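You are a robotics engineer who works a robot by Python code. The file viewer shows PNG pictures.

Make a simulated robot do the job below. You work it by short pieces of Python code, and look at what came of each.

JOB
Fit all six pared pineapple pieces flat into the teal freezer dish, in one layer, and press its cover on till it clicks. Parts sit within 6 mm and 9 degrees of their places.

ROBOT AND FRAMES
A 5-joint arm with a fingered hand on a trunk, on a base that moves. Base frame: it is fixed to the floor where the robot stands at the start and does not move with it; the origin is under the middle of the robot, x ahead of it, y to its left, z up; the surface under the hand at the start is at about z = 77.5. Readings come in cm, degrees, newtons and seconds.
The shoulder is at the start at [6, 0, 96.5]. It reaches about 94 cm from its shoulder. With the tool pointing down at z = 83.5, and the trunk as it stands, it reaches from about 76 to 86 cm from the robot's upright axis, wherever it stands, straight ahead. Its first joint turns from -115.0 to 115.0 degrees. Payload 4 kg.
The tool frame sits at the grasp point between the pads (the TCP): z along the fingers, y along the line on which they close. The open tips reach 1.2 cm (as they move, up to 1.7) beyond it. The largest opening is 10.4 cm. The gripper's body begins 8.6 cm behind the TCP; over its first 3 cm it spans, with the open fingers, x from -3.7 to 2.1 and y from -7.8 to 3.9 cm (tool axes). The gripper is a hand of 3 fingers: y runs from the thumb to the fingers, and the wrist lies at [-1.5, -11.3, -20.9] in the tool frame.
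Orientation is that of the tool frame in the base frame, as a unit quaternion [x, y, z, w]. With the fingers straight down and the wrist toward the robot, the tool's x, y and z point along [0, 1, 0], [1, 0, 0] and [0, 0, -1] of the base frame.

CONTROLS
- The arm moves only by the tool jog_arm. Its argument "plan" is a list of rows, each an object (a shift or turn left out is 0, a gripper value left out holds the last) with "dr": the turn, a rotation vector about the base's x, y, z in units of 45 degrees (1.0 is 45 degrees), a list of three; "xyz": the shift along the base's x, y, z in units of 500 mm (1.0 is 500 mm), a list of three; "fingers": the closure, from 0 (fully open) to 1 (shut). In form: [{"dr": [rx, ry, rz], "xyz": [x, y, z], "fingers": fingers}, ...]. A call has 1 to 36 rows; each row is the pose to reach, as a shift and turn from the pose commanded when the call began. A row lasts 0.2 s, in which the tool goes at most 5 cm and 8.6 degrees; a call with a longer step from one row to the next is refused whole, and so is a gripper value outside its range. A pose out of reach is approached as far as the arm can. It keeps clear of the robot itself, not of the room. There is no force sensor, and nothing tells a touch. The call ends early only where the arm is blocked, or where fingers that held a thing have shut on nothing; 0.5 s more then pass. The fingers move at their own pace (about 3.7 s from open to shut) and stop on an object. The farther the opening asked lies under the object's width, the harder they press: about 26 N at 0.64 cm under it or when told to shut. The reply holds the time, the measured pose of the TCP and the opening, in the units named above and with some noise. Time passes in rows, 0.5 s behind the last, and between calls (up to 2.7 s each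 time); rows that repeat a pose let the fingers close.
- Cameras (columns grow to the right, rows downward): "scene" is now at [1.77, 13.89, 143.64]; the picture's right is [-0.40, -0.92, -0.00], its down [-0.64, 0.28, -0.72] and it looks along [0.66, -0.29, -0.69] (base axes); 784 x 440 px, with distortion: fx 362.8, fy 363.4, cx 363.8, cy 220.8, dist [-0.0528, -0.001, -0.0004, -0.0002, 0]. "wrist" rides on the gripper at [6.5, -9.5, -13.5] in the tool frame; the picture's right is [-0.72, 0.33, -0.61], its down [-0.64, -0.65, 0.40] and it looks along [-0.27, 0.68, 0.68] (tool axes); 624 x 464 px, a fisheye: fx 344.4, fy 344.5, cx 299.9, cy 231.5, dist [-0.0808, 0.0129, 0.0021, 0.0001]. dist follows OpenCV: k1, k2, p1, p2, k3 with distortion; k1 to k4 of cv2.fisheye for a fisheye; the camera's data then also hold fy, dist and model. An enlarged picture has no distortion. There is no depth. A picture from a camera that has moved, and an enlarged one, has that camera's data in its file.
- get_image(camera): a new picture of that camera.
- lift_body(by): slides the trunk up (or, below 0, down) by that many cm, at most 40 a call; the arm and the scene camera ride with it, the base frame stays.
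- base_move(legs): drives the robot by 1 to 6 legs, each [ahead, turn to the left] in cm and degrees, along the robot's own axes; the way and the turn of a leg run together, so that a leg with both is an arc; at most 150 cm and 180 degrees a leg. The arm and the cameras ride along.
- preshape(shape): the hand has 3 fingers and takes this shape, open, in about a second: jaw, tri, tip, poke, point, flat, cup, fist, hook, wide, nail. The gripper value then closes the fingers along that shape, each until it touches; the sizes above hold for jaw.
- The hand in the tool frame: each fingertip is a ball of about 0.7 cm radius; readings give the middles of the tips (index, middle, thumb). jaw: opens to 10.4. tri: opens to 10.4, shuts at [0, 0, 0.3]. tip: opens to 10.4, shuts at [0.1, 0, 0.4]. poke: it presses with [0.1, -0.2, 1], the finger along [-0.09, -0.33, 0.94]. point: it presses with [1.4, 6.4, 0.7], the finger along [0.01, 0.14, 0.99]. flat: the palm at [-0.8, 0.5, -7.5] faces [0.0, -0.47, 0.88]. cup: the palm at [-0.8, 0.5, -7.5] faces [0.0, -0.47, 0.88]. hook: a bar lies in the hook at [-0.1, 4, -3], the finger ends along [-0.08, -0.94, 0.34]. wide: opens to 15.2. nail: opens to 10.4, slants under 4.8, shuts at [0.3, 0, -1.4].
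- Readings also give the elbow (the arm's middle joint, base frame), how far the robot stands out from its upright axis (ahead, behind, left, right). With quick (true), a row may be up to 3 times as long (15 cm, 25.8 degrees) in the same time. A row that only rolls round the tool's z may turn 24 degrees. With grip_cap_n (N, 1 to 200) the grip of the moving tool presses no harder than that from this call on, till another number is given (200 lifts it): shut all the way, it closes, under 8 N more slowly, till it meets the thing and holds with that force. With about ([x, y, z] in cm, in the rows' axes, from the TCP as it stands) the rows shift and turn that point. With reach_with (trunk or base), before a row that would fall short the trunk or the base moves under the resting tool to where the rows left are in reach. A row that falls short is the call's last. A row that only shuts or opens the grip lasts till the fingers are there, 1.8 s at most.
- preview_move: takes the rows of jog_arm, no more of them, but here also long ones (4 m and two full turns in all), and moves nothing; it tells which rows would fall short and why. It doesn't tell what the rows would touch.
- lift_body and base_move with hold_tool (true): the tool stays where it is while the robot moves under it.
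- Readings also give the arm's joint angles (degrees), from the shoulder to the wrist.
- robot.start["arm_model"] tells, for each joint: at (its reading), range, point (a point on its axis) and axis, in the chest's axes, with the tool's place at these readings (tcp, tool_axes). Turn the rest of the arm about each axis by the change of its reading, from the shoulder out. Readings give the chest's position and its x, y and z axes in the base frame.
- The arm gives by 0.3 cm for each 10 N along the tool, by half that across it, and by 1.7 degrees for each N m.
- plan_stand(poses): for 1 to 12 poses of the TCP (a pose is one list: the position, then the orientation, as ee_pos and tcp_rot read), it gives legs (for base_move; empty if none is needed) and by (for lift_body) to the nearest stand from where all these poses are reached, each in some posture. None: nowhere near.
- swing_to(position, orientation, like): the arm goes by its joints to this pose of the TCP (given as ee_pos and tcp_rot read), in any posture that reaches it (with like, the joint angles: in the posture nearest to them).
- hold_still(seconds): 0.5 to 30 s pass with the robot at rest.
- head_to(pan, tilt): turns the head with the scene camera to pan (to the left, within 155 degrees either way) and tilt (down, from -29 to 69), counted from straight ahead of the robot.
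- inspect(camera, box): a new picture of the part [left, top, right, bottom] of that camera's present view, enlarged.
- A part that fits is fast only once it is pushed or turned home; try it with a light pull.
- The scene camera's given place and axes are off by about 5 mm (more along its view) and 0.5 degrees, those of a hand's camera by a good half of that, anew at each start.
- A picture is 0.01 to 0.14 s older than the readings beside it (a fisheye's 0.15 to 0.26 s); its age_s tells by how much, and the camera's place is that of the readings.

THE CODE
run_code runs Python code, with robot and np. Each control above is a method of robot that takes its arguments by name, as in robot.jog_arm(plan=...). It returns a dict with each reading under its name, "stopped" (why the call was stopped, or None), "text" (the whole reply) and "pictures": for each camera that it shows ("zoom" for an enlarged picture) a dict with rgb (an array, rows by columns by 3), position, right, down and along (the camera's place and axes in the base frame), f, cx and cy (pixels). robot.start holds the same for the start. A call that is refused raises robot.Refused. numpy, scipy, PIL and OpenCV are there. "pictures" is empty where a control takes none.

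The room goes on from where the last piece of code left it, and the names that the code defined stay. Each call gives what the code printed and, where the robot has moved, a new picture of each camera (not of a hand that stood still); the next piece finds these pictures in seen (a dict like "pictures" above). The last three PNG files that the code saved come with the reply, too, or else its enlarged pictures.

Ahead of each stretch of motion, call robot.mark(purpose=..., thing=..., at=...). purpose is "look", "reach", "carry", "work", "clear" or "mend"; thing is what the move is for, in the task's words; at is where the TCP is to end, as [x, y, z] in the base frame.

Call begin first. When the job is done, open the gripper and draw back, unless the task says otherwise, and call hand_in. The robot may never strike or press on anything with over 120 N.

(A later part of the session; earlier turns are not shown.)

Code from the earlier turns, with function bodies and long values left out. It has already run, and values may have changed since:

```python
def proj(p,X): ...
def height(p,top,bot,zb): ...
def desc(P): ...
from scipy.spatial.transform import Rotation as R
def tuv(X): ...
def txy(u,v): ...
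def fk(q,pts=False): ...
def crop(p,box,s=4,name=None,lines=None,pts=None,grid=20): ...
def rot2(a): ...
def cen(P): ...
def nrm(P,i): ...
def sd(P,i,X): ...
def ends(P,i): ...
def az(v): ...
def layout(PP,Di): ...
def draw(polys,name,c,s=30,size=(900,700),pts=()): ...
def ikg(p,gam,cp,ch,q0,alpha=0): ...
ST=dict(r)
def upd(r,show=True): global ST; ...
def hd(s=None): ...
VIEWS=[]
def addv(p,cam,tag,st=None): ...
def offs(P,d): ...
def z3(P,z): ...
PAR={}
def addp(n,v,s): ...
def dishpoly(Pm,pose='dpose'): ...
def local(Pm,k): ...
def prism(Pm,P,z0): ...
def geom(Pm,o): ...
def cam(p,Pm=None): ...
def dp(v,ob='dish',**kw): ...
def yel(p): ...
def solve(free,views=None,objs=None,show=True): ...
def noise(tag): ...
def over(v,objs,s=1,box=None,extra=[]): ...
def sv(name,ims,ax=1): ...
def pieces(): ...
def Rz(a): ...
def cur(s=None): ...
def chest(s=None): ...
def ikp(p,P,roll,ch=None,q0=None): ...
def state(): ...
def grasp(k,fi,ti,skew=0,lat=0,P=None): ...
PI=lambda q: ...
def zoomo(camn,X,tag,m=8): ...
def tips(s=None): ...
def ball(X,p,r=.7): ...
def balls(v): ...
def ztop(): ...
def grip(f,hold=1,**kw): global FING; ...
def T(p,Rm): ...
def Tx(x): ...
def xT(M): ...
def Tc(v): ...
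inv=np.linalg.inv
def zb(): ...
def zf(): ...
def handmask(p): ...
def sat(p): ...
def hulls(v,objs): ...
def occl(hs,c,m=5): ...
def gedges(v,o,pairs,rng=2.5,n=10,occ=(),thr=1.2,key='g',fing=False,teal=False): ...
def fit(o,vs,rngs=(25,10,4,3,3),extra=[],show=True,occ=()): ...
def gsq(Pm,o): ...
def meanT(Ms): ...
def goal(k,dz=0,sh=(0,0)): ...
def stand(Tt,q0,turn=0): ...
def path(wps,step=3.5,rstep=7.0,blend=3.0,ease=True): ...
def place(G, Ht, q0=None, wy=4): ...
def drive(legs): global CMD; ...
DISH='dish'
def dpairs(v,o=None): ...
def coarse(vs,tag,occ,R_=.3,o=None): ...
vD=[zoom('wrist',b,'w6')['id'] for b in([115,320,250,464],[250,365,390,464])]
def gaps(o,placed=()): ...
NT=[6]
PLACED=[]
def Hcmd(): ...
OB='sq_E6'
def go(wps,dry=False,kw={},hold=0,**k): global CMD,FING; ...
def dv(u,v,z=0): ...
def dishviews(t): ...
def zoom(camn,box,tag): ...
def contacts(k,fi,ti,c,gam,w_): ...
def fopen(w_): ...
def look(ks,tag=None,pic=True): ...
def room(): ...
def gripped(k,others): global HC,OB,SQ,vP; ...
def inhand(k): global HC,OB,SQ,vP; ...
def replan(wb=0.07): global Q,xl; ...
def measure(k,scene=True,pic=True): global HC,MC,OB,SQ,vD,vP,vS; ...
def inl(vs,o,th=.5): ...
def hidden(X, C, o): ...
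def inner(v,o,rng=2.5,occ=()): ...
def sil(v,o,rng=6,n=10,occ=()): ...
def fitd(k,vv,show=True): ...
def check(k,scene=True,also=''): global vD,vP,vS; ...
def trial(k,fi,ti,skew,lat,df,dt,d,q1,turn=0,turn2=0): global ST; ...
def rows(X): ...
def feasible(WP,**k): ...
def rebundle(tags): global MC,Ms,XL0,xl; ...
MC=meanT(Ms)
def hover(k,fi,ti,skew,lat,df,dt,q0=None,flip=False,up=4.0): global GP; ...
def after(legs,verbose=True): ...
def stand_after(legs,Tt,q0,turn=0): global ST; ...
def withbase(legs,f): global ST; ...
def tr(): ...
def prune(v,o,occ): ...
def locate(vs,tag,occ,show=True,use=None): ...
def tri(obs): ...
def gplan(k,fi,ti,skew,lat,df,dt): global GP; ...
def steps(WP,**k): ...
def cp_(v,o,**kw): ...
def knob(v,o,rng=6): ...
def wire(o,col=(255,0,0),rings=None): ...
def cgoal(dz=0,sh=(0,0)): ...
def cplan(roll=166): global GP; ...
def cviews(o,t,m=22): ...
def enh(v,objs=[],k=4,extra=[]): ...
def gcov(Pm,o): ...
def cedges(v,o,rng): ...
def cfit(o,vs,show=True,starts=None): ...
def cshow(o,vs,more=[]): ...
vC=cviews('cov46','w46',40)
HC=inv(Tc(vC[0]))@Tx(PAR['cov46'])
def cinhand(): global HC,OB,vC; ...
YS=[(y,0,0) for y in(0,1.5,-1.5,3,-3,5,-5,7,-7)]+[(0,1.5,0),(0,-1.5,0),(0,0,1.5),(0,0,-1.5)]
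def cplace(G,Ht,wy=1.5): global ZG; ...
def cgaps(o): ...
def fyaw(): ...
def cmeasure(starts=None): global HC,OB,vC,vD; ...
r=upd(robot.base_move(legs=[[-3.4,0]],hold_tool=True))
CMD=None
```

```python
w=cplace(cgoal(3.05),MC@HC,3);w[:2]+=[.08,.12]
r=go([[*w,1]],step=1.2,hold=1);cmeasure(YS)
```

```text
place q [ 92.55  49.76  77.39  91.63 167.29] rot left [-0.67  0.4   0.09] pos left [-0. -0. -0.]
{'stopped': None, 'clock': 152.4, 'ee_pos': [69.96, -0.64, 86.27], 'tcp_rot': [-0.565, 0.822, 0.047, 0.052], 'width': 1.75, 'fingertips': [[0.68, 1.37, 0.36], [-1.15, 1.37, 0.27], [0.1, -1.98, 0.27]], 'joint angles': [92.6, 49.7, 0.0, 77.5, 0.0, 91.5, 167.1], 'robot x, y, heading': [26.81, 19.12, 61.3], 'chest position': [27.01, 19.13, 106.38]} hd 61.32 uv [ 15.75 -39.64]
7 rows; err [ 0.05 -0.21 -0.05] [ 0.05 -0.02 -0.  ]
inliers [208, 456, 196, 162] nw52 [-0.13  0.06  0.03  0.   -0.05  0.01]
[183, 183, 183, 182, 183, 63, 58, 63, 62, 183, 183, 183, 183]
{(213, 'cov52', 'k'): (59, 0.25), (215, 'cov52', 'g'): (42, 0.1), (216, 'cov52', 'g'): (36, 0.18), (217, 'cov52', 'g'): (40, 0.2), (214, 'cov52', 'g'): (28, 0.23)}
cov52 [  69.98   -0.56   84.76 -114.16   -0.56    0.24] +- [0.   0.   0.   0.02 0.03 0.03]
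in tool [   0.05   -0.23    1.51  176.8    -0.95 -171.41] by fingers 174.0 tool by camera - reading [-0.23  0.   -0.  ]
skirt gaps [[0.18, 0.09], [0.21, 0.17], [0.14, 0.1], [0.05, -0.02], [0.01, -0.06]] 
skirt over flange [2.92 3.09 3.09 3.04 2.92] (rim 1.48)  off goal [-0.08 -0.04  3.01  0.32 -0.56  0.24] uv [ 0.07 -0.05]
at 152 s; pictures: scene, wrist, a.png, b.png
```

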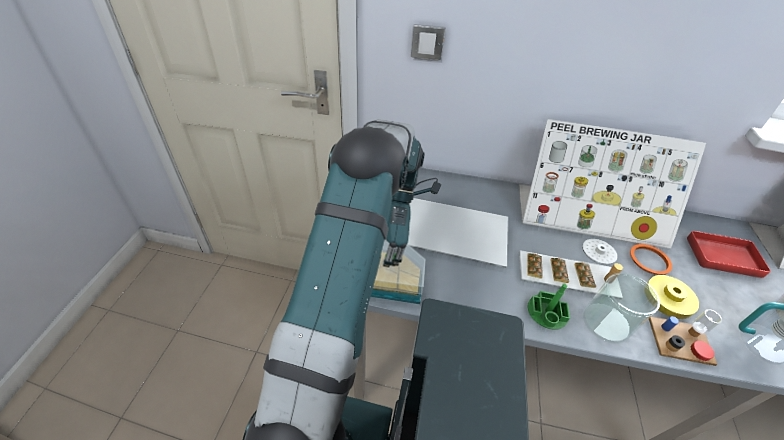

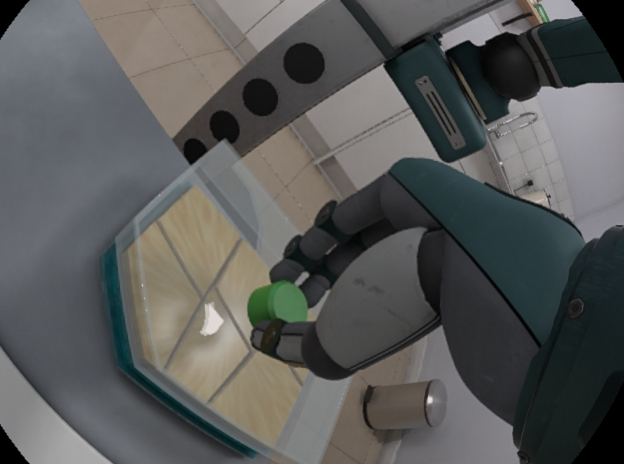

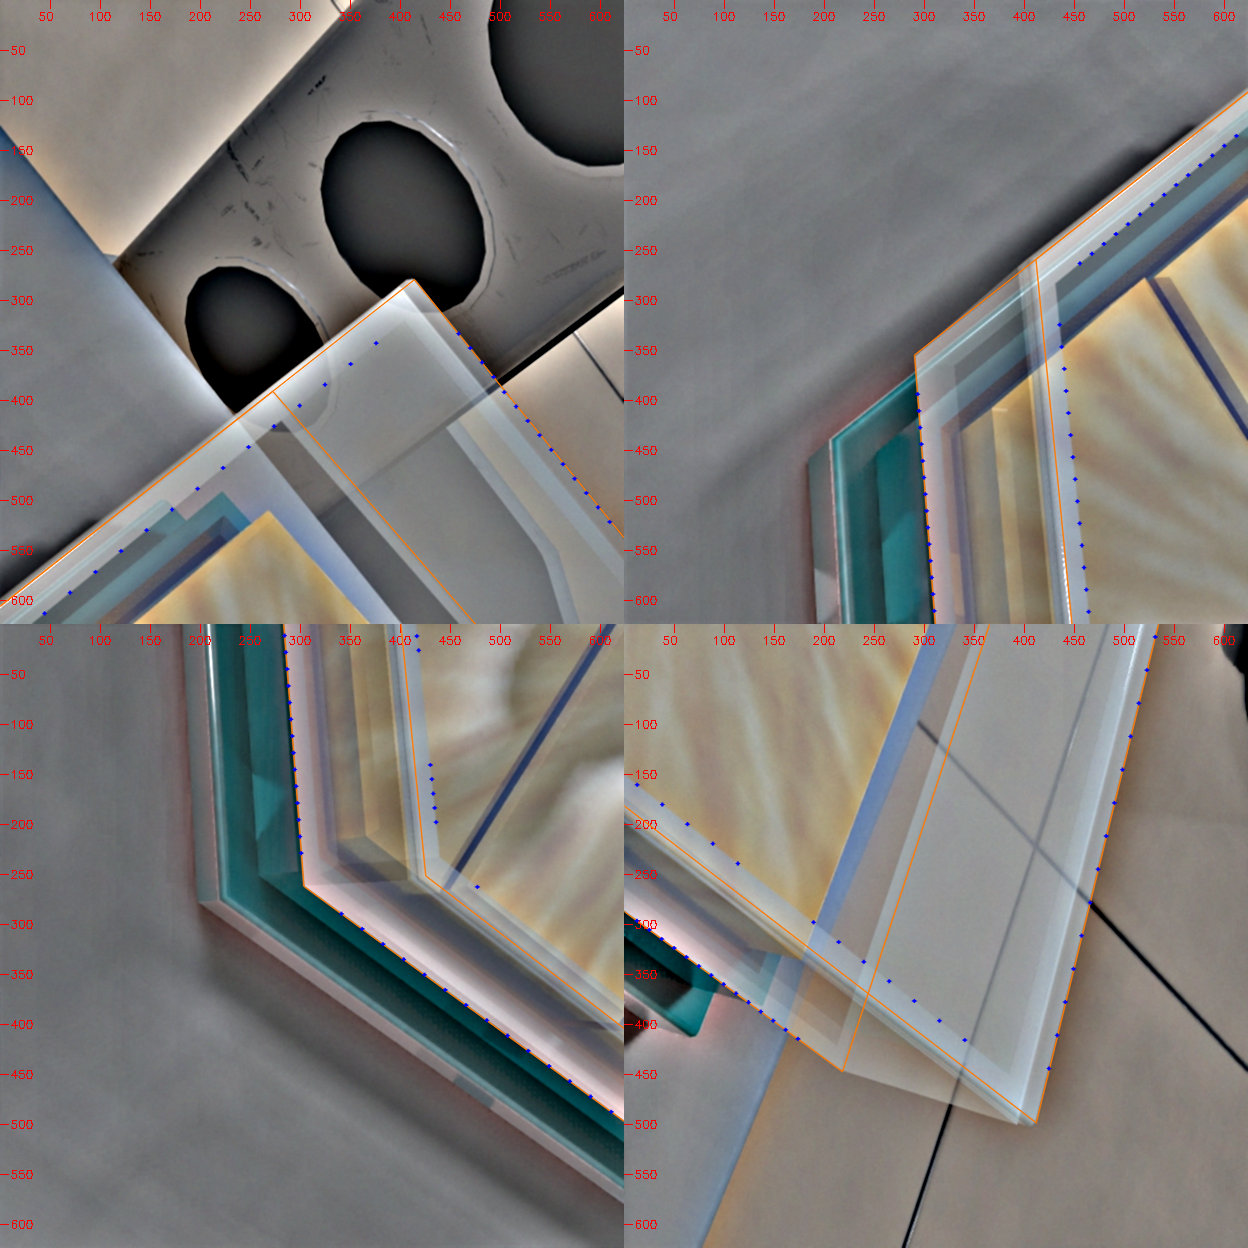

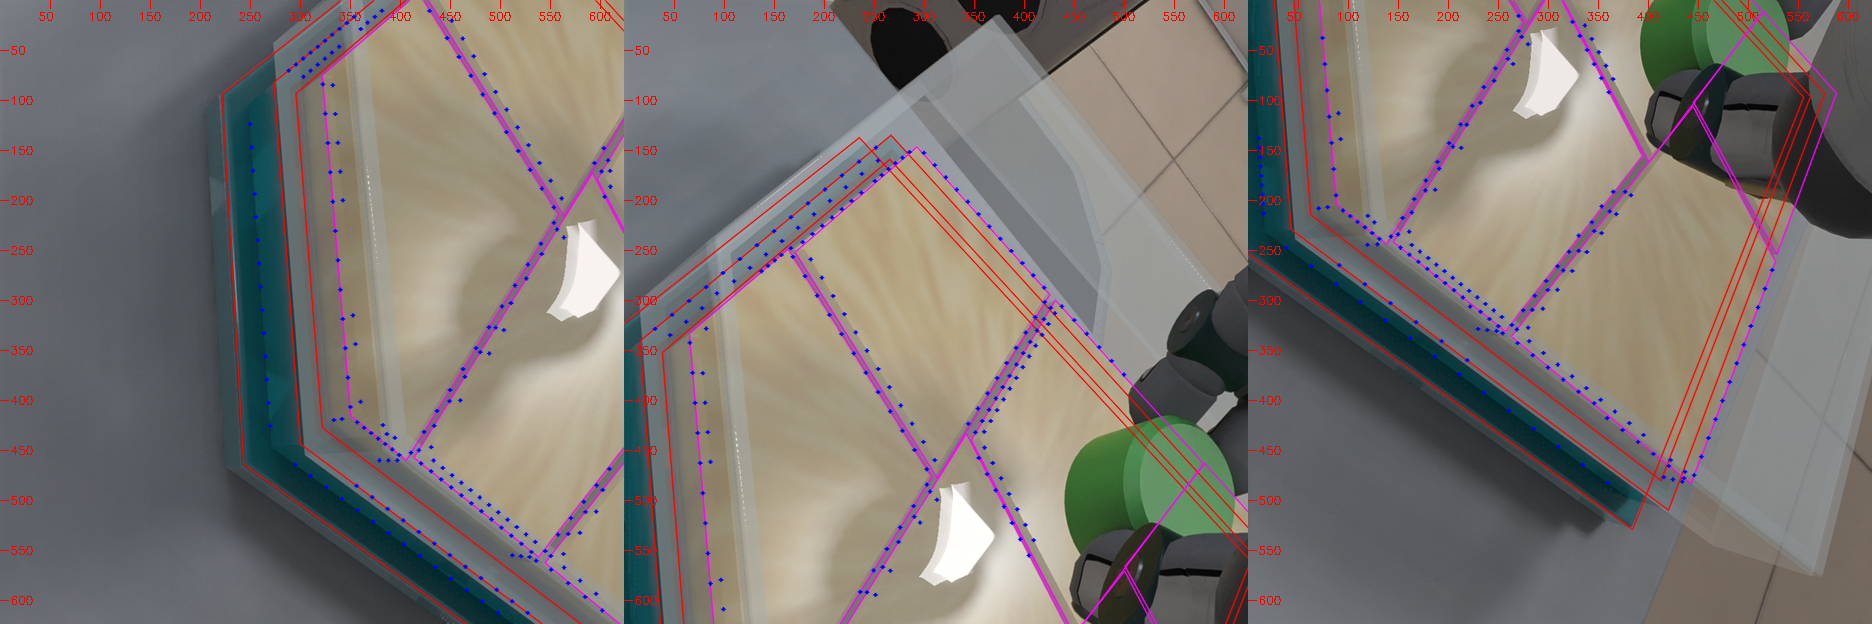

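```python
H=Hcmd();w1=cplace(cgoal(2.2),H,3);w=cplace(cgoal(0.9),H,3)
r=go([[*w1,1],[*w,1]],step=.8,blend=.3,hold=1);cmeasure(YS)
```

```text
place q [ 92.07  50.76  77.    91.08 167.94] rot left [-0.88  0.51  0.11] pos left [-0. -0. -0.]
place q [ 92.07  52.05  76.94  89.84 167.94] rot left [-0.88  0.51  0.11] pos left [-0. -0. -0.]
{'stopped': None, 'clock': 153.9, 'ee_pos': [69.98, -0.51, 84.22], 'tcp_rot': [-0.564, 0.823, 0.046, 0.051], 'width': 1.75, 'fingertips': [[0.68, 1.37, 0.36], [-1.15, 1.37, 0.27], [0.1, -1.98, 0.27]], 'joint angles': [92.4, 51.8, 0.0, 77.3, 0.0, 89.7, 167.5], 'robot x, y, heading': [26.8, 19.12, 61.3], 'chest position': [27.0, 19.13, 106.38]} hd 61.32 uv [ 15.75 -39.65]
7 rows; err [-0.04 -0.17  0.01] [ 0.21 -0.25  0.05]
inliers [349, 143, 143, 143] nw53 [ 0.05  0.06 -0.03  0.08  0.11  0.02]
[194, 194, 193, 64, 194, 61, 64, 60, 56, 194, 194, 194, 194]
{(221, 'cov53', 'k'): (58, 0.5), (223, 'cov53', 'g'): (42, 0.1), (224, 'cov53', 'g'): (56, 0.23), (225, 'cov53', 'g'): (42, 0.16), (222, 'cov53', 'g'): (28, 0.47)}
cov53 [  70.06   -0.47   82.71 -114.28   -0.67    0.55] +- [0.   0.   0.   0.02 0.03 0.03]
in tool [   0.05   -0.23    1.51  176.81   -0.93 -171.43] by fingers 174.0 tool by camera - reading [-0.17 -0.04 -0.  ]
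skirt gaps [[0.14, 0.08], [0.1, 0.08], [0.08, 0.06], [0.06, 0.02], [0.1, 0.05]] 
skirt over flange [0.86 1.1  1.07 0.98 0.81] (rim 1.48)  off goal [ 0.    0.04  0.95  0.19 -0.67  0.55] uv [-0.04 -0.02]
at 154 s; pictures: scene, wrist, a.png, b.png
```

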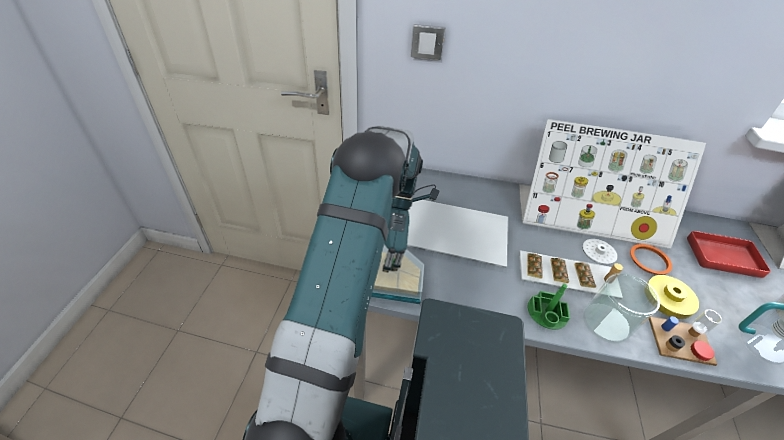

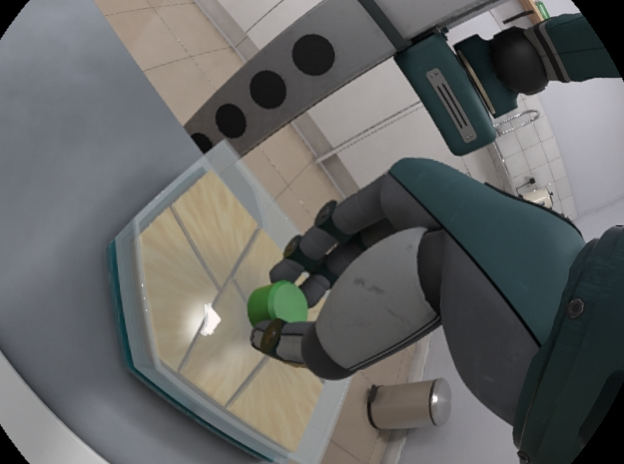

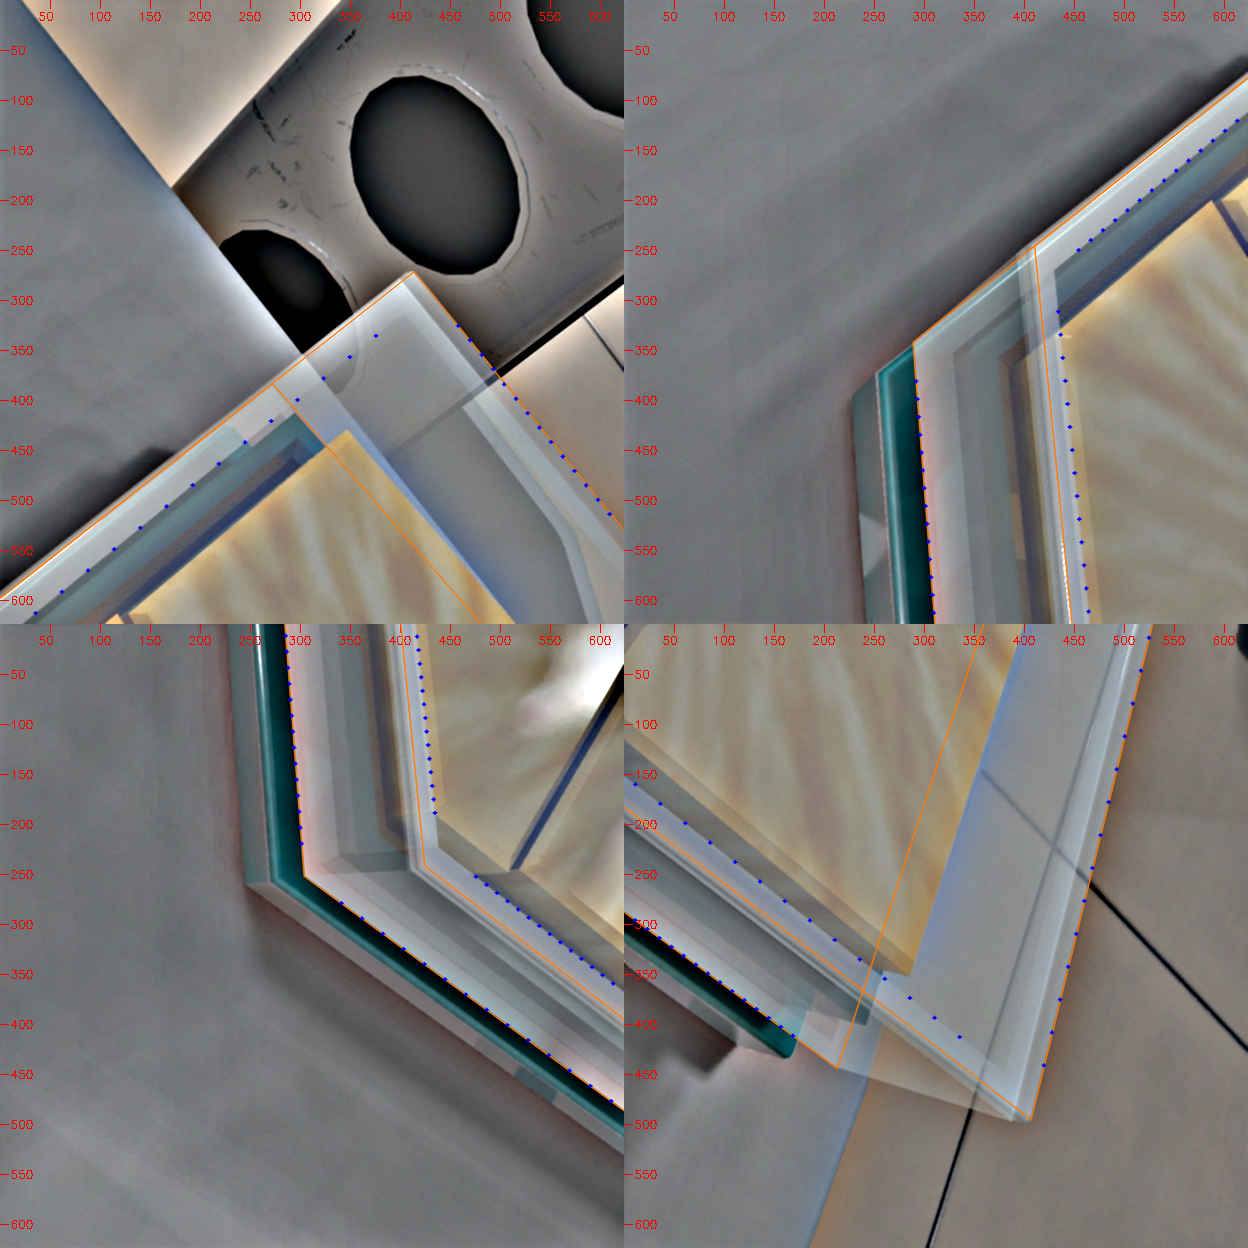

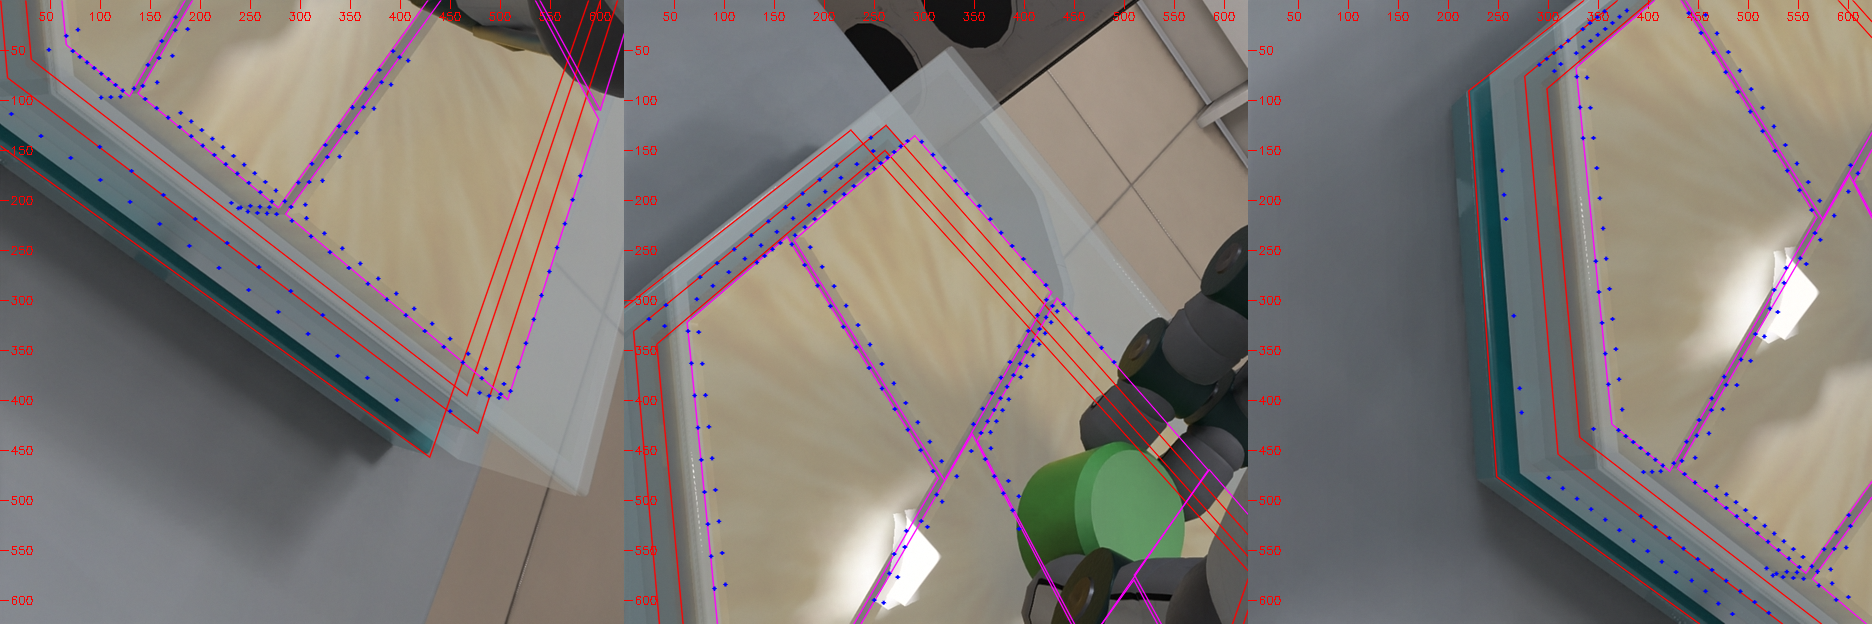

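```python
robot.mark(purpose='work',thing='cover',at=(cgoal()[:3,3]+[0,0,1.5]).round(1).tolist())
H=Hcmd();wseat=cplace(cgoal(0),H,1);w=wseat.copy();w[2]-=1.0
r=go([[*w,1]],step=.35,hold=1);cmeasure(YS)
```

```text
place q [ 92.12  52.96  76.93  88.82 167.44] rot left [-0.47  0.28  0.53] pos left [-0. -0. -0.]
{'stopped': None, 'clock': 156.0, 'ee_pos': [69.78, -0.61, 83.25], 'tcp_rot': [-0.563, 0.823, 0.044, 0.05], 'width': 1.79, 'fingertips': [[0.68, 1.37, 0.36], [-1.15, 1.37, 0.27], [0.01, -1.96, 0.3]], 'joint angles': [92.4, 53.0, 0.0, 77.0, 0.0, 88.6, 167.5], 'robot x, y, heading': [26.8, 19.12, 61.3], 'chest position': [26.92, 19.23, 106.32]} hd 61.32 uv [ 15.7  -39.77]
10 rows; err [-0.25 -0.25  0.99] [-0.24 -0.01 -0.39]
inliers [229, 112, 147, 111] nw54 [ 0.11 -0.03 -0.06  0.15  0.12  0.01]
[168, 168, 167, 99, 62, 57, 64, 49, 64, 168, 167, 166, 168]
{(229, 'cov54', 'k'): (55, 0.52), (231, 'cov54', 'g'): (42, 0.26), (232, 'cov54', 'g'): (56, 0.15), (233, 'cov54', 'g'): (42, 0.15), (230, 'cov54', 'g'): (28, 0.99)}
cov54 [  70.05   -0.5    81.77 -114.22    0.05    0.07] +- [0.   0.   0.   0.02 0.03 0.02]
in tool [  -0.01   -0.2     1.38  176.9    -0.86 -172.33] by fingers 175.8 tool by camera - reading [ 0.03 -0.   -0.11]
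skirt gaps [[0.13, 0.06], [0.09, 0.05], [0.07, 0.05], [0.07, 0.03], [0.12, 0.07]] 
skirt over flange [0.03 0.02 0.01 0.01 0.01] (rim 1.48)  off goal [-0.01  0.02  0.02  0.25  0.05  0.07] uv [-0.02 -0.01]
at 156 s; pictures: scene, wrist, a.png, b.png
```

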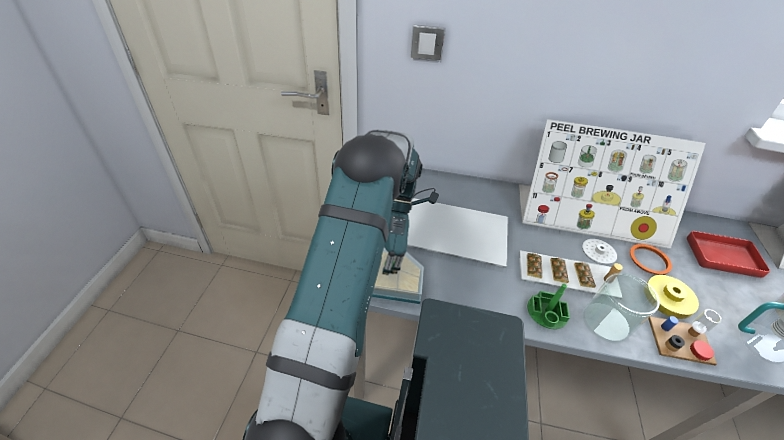

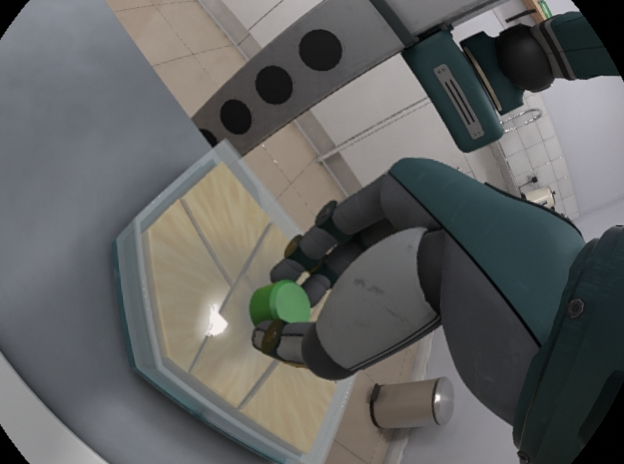

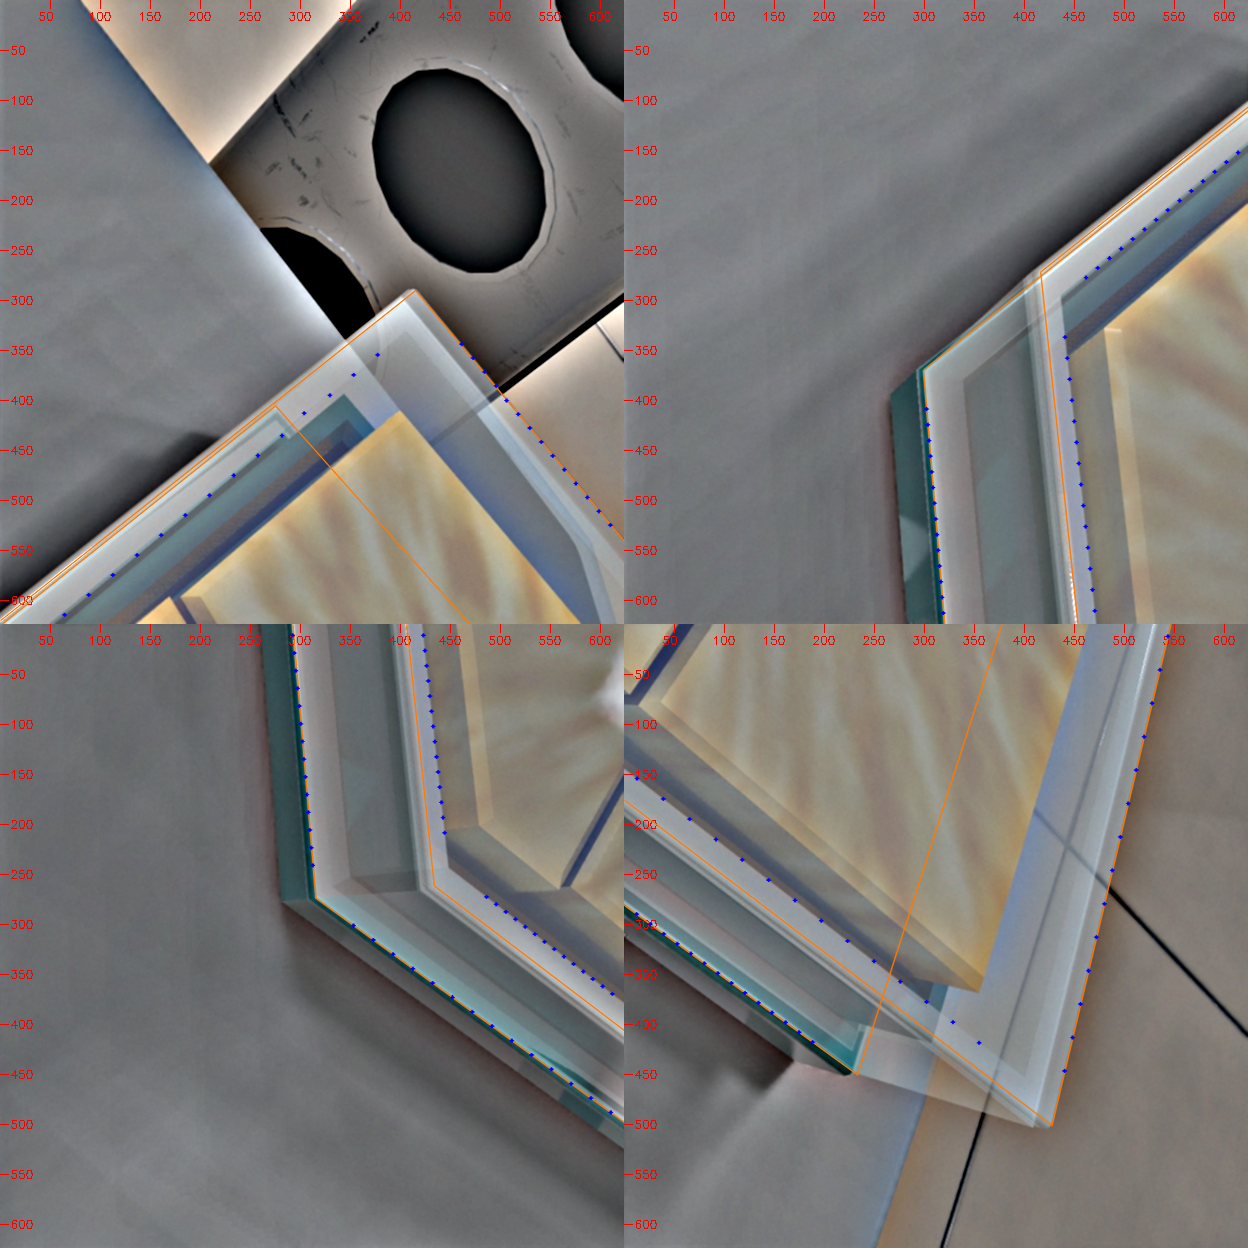

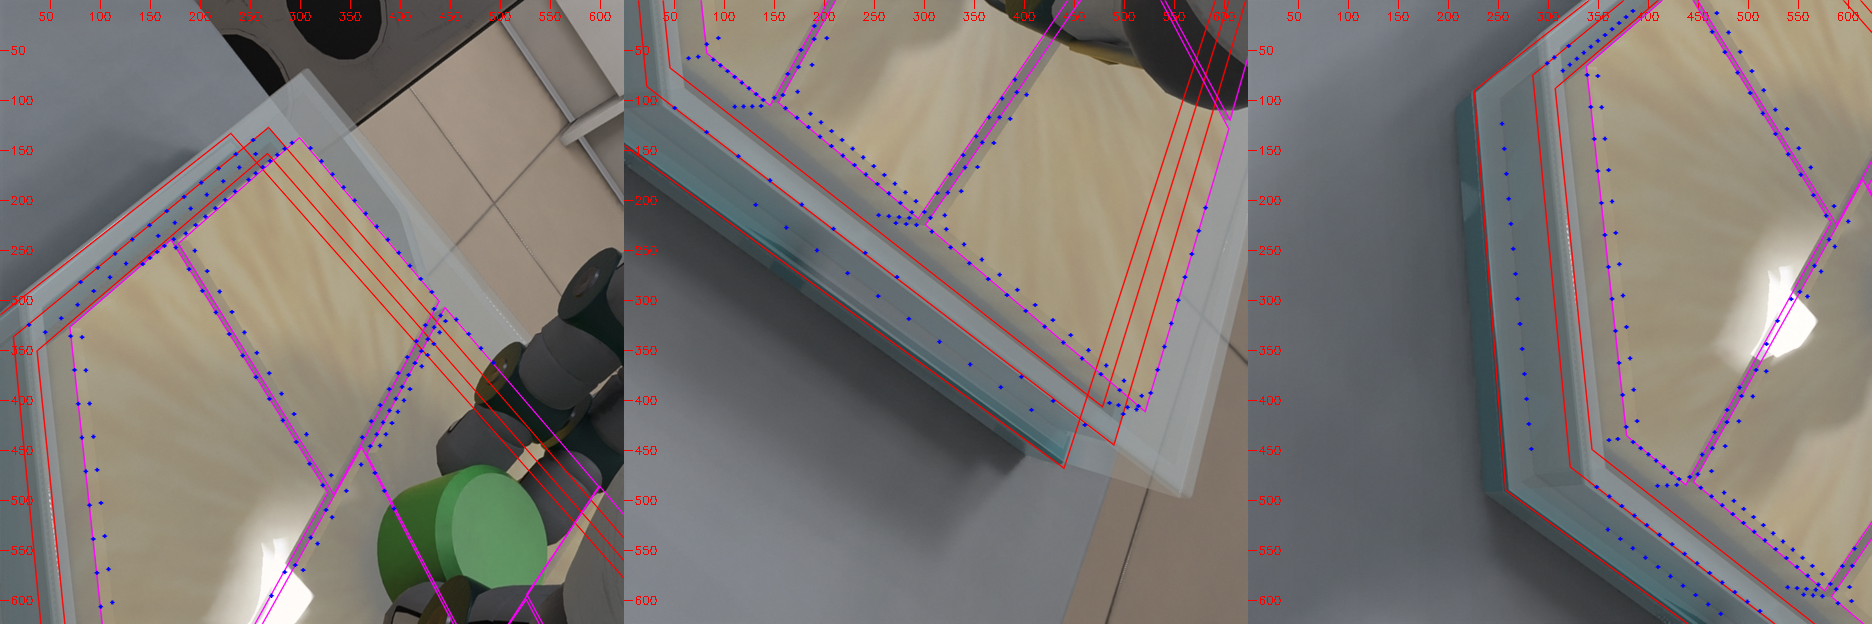

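```python
import inspect as _i
print(wseat, w, CMD, YS)
print(state())
```

```text
[ 70.03  -0.36  83.26 218.71 167.44] [ 70.03  -0.36  82.26 218.71 167.44] (array([70.03, -0.36, 82.26]), array([[-0.35, -0.93,  0.03],
       [-0.93,  0.35,  0.13],
       [-0.14,  0.02, -0.99]])) [(0, 0, 0), (1.5, 0, 0), (-1.5, 0, 0), (3, 0, 0), (-3, 0, 0), (5, 0, 0), (-5, 0, 0), (7, 0, 0), (-7, 0, 0), (0, 1.5, 0), (0, -1.5, 0), (0, 0, 1.5), (0, 0, -1.5)]
[ 69.78  -0.61  83.25 218.6  167.5 ]
at 156 s; pictures: none, as the robot has not moved
```

```python
p=wseat.copy();p[2]+=0.35
robot.mark(purpose="work",thing="cover",at=[float(x) for x in p[:3]])
go([[*p,1]],step=.35,hold=1)
print(state())
cmeasure(YS)
```

```text
{'stopped': None, 'clock': 157.9, 'ee_pos': [69.86, -0.52, 83.63], 'tcp_rot': [-0.563, 0.823, 0.045, 0.05], 'width': 1.73, 'fingertips': [[0.74, 1.55, 0.45], [-1.09, 1.42, 0.39], [0.01, -1.96, 0.3]], 'joint angles': [92.4, 52.4, 0.0, 77.2, 0.0, 89.2, 167.6], 'robot x, y, heading': [26.81, 19.12, 61.3], 'chest position': [27.01, 19.12, 106.44]} hd 61.33 uv [ 15.76 -39.63]
8 rows; err [-0.17 -0.16  0.02] [-0.15  0.06 -0.33]
[ 69.86  -0.52  83.63 218.8  167.6 ]
inliers [105, 105, 101, 69] nw55 [-0.11 -0.03 -0.24 -0.02  0.14 -0.07]
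[183, 183, 183, 53, 65, 69, 59, 62, 61, 183, 183, 183, 183]
{(237, 'cov55', 'k'): (60, 0.5), (239, 'cov55', 'g'): (42, 0.27), (240, 'cov55', 'g'): (56, 0.27), (241, 'cov55', 'g'): (42, 0.11), (238, 'cov55', 'g'): (28, 0.85)}
cov55 [  70.12   -0.5    81.95 -114.46   -0.64    0.03] +- [0.   0.   0.   0.02 0.03 0.02]
in tool [   0.02   -0.19    1.52  176.87   -1.37 -171.87] by fingers 177.0 tool by camera - reading [ 0.04 -0.09 -0.17]
skirt gaps [[0.01, 0.01], [0.07, 0.07], [0.12, 0.12], [0.15, 0.14], [0.09, 0.09]] 
skirt over flange [0.09 0.25 0.28 0.25 0.14] (rim 1.48)  off goal [ 0.07  0.02  0.19  0.01 -0.64  0.03] uv [-0.04  0.05]
at 158 s; pictures: scene, wrist, a.png, b.png
```

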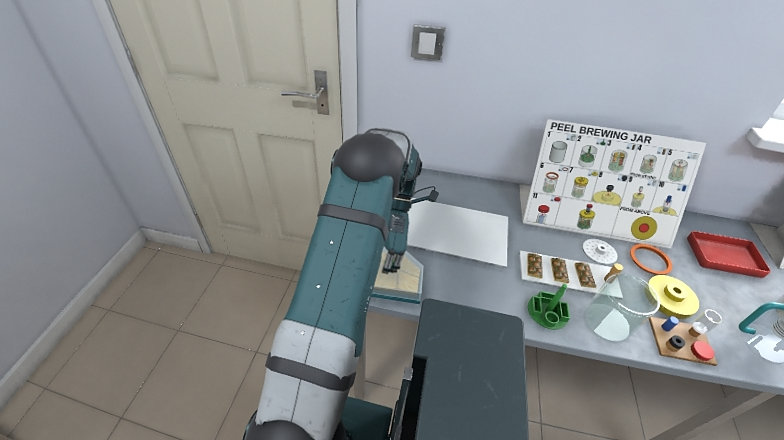

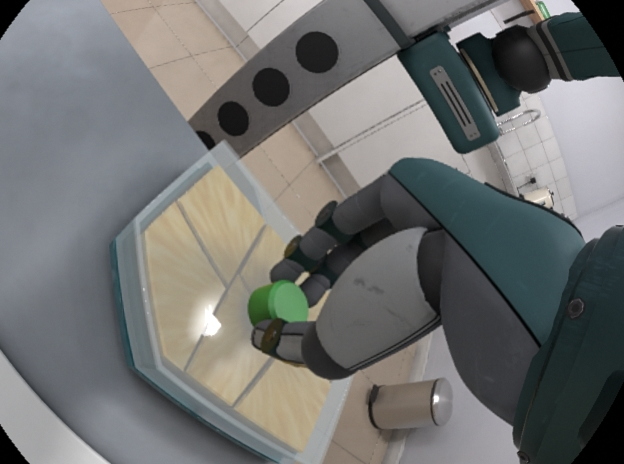

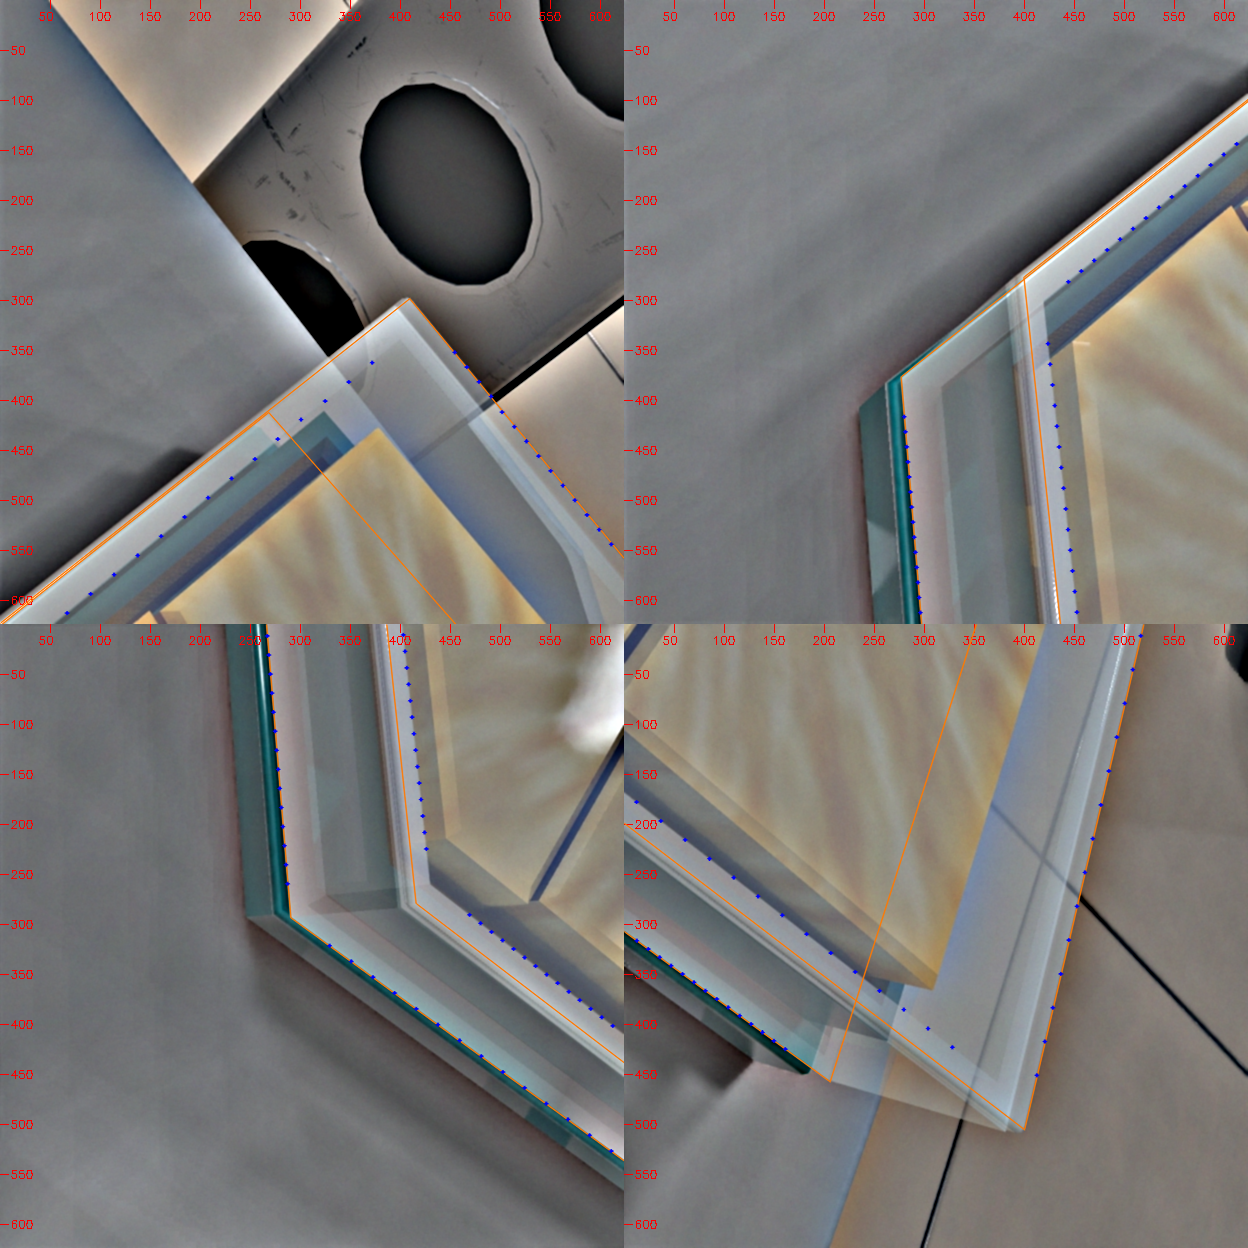

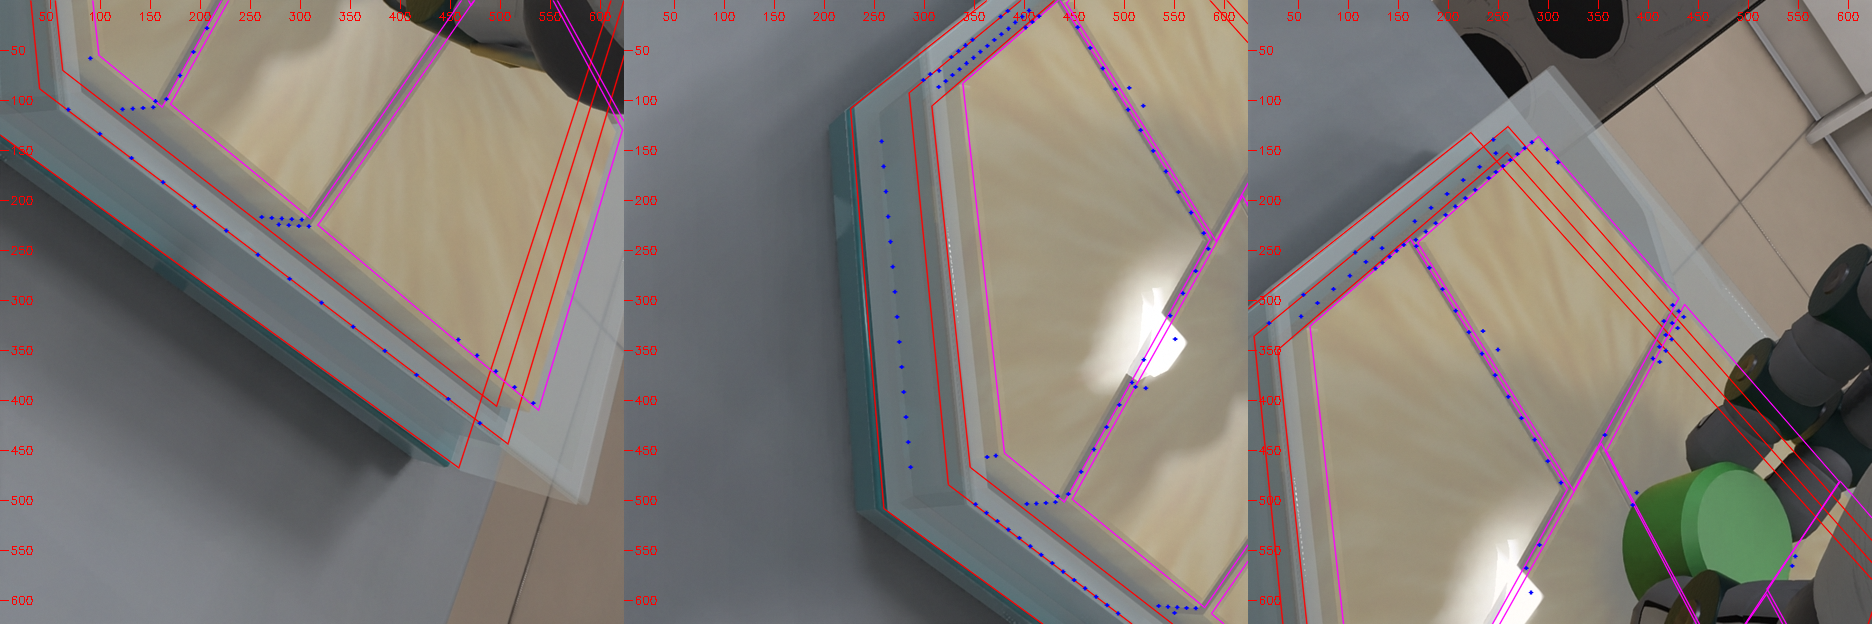

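```python
it=list(VIEWS.items()) if isinstance(VIEWS,dict) else list(enumerate(VIEWS))
print([(i,v['tag'],round(v['f'])) for i,v in it[-26:]])
v54=[i for i,v in it if v['tag']=='w54'];v55=[i for i,v in it if v['tag']=='w55']
def pad(im):
    o=np.zeros((624,624,3),np.uint8);h,w_=im.shape[:2];o[:min(h,624),:min(w_,624)]=im[:624,:624];return o
sv('a.png',[np.concatenate([pad(VIEWS[vv[k]]['rgb']) for k in (2,3,4)],1) for vv in (v54,v55)],0)
```

```text
[(219, 'w52', 936), (220, 'w52', 822), (221, 'w53', 2256), (222, 'w53', 1655), (223, 'w53', 1447), (224, 'w53', 1209), (225, 'w53', 1459), (226, 'w53', 969), (227, 'w53', 924), (228, 'w53', 886), (229, 'w54', 2260), (230, 'w54', 1667), (231, 'w54', 1441), (232, 'w54', 1216), (233, 'w54', 1459), (234, 'w54', 931), (235, 'w54', 942), (236, 'w54', 883), (237, 'w55', 2293), (238, 'w55', 1663), (239, 'w55', 1469), (240, 'w55', 1257), (241, 'w55', 1459), (242, 'w55', 951), (243, 'w55', 899), (244, 'w55', 936)]
at 158 s; pictures: a.png
```

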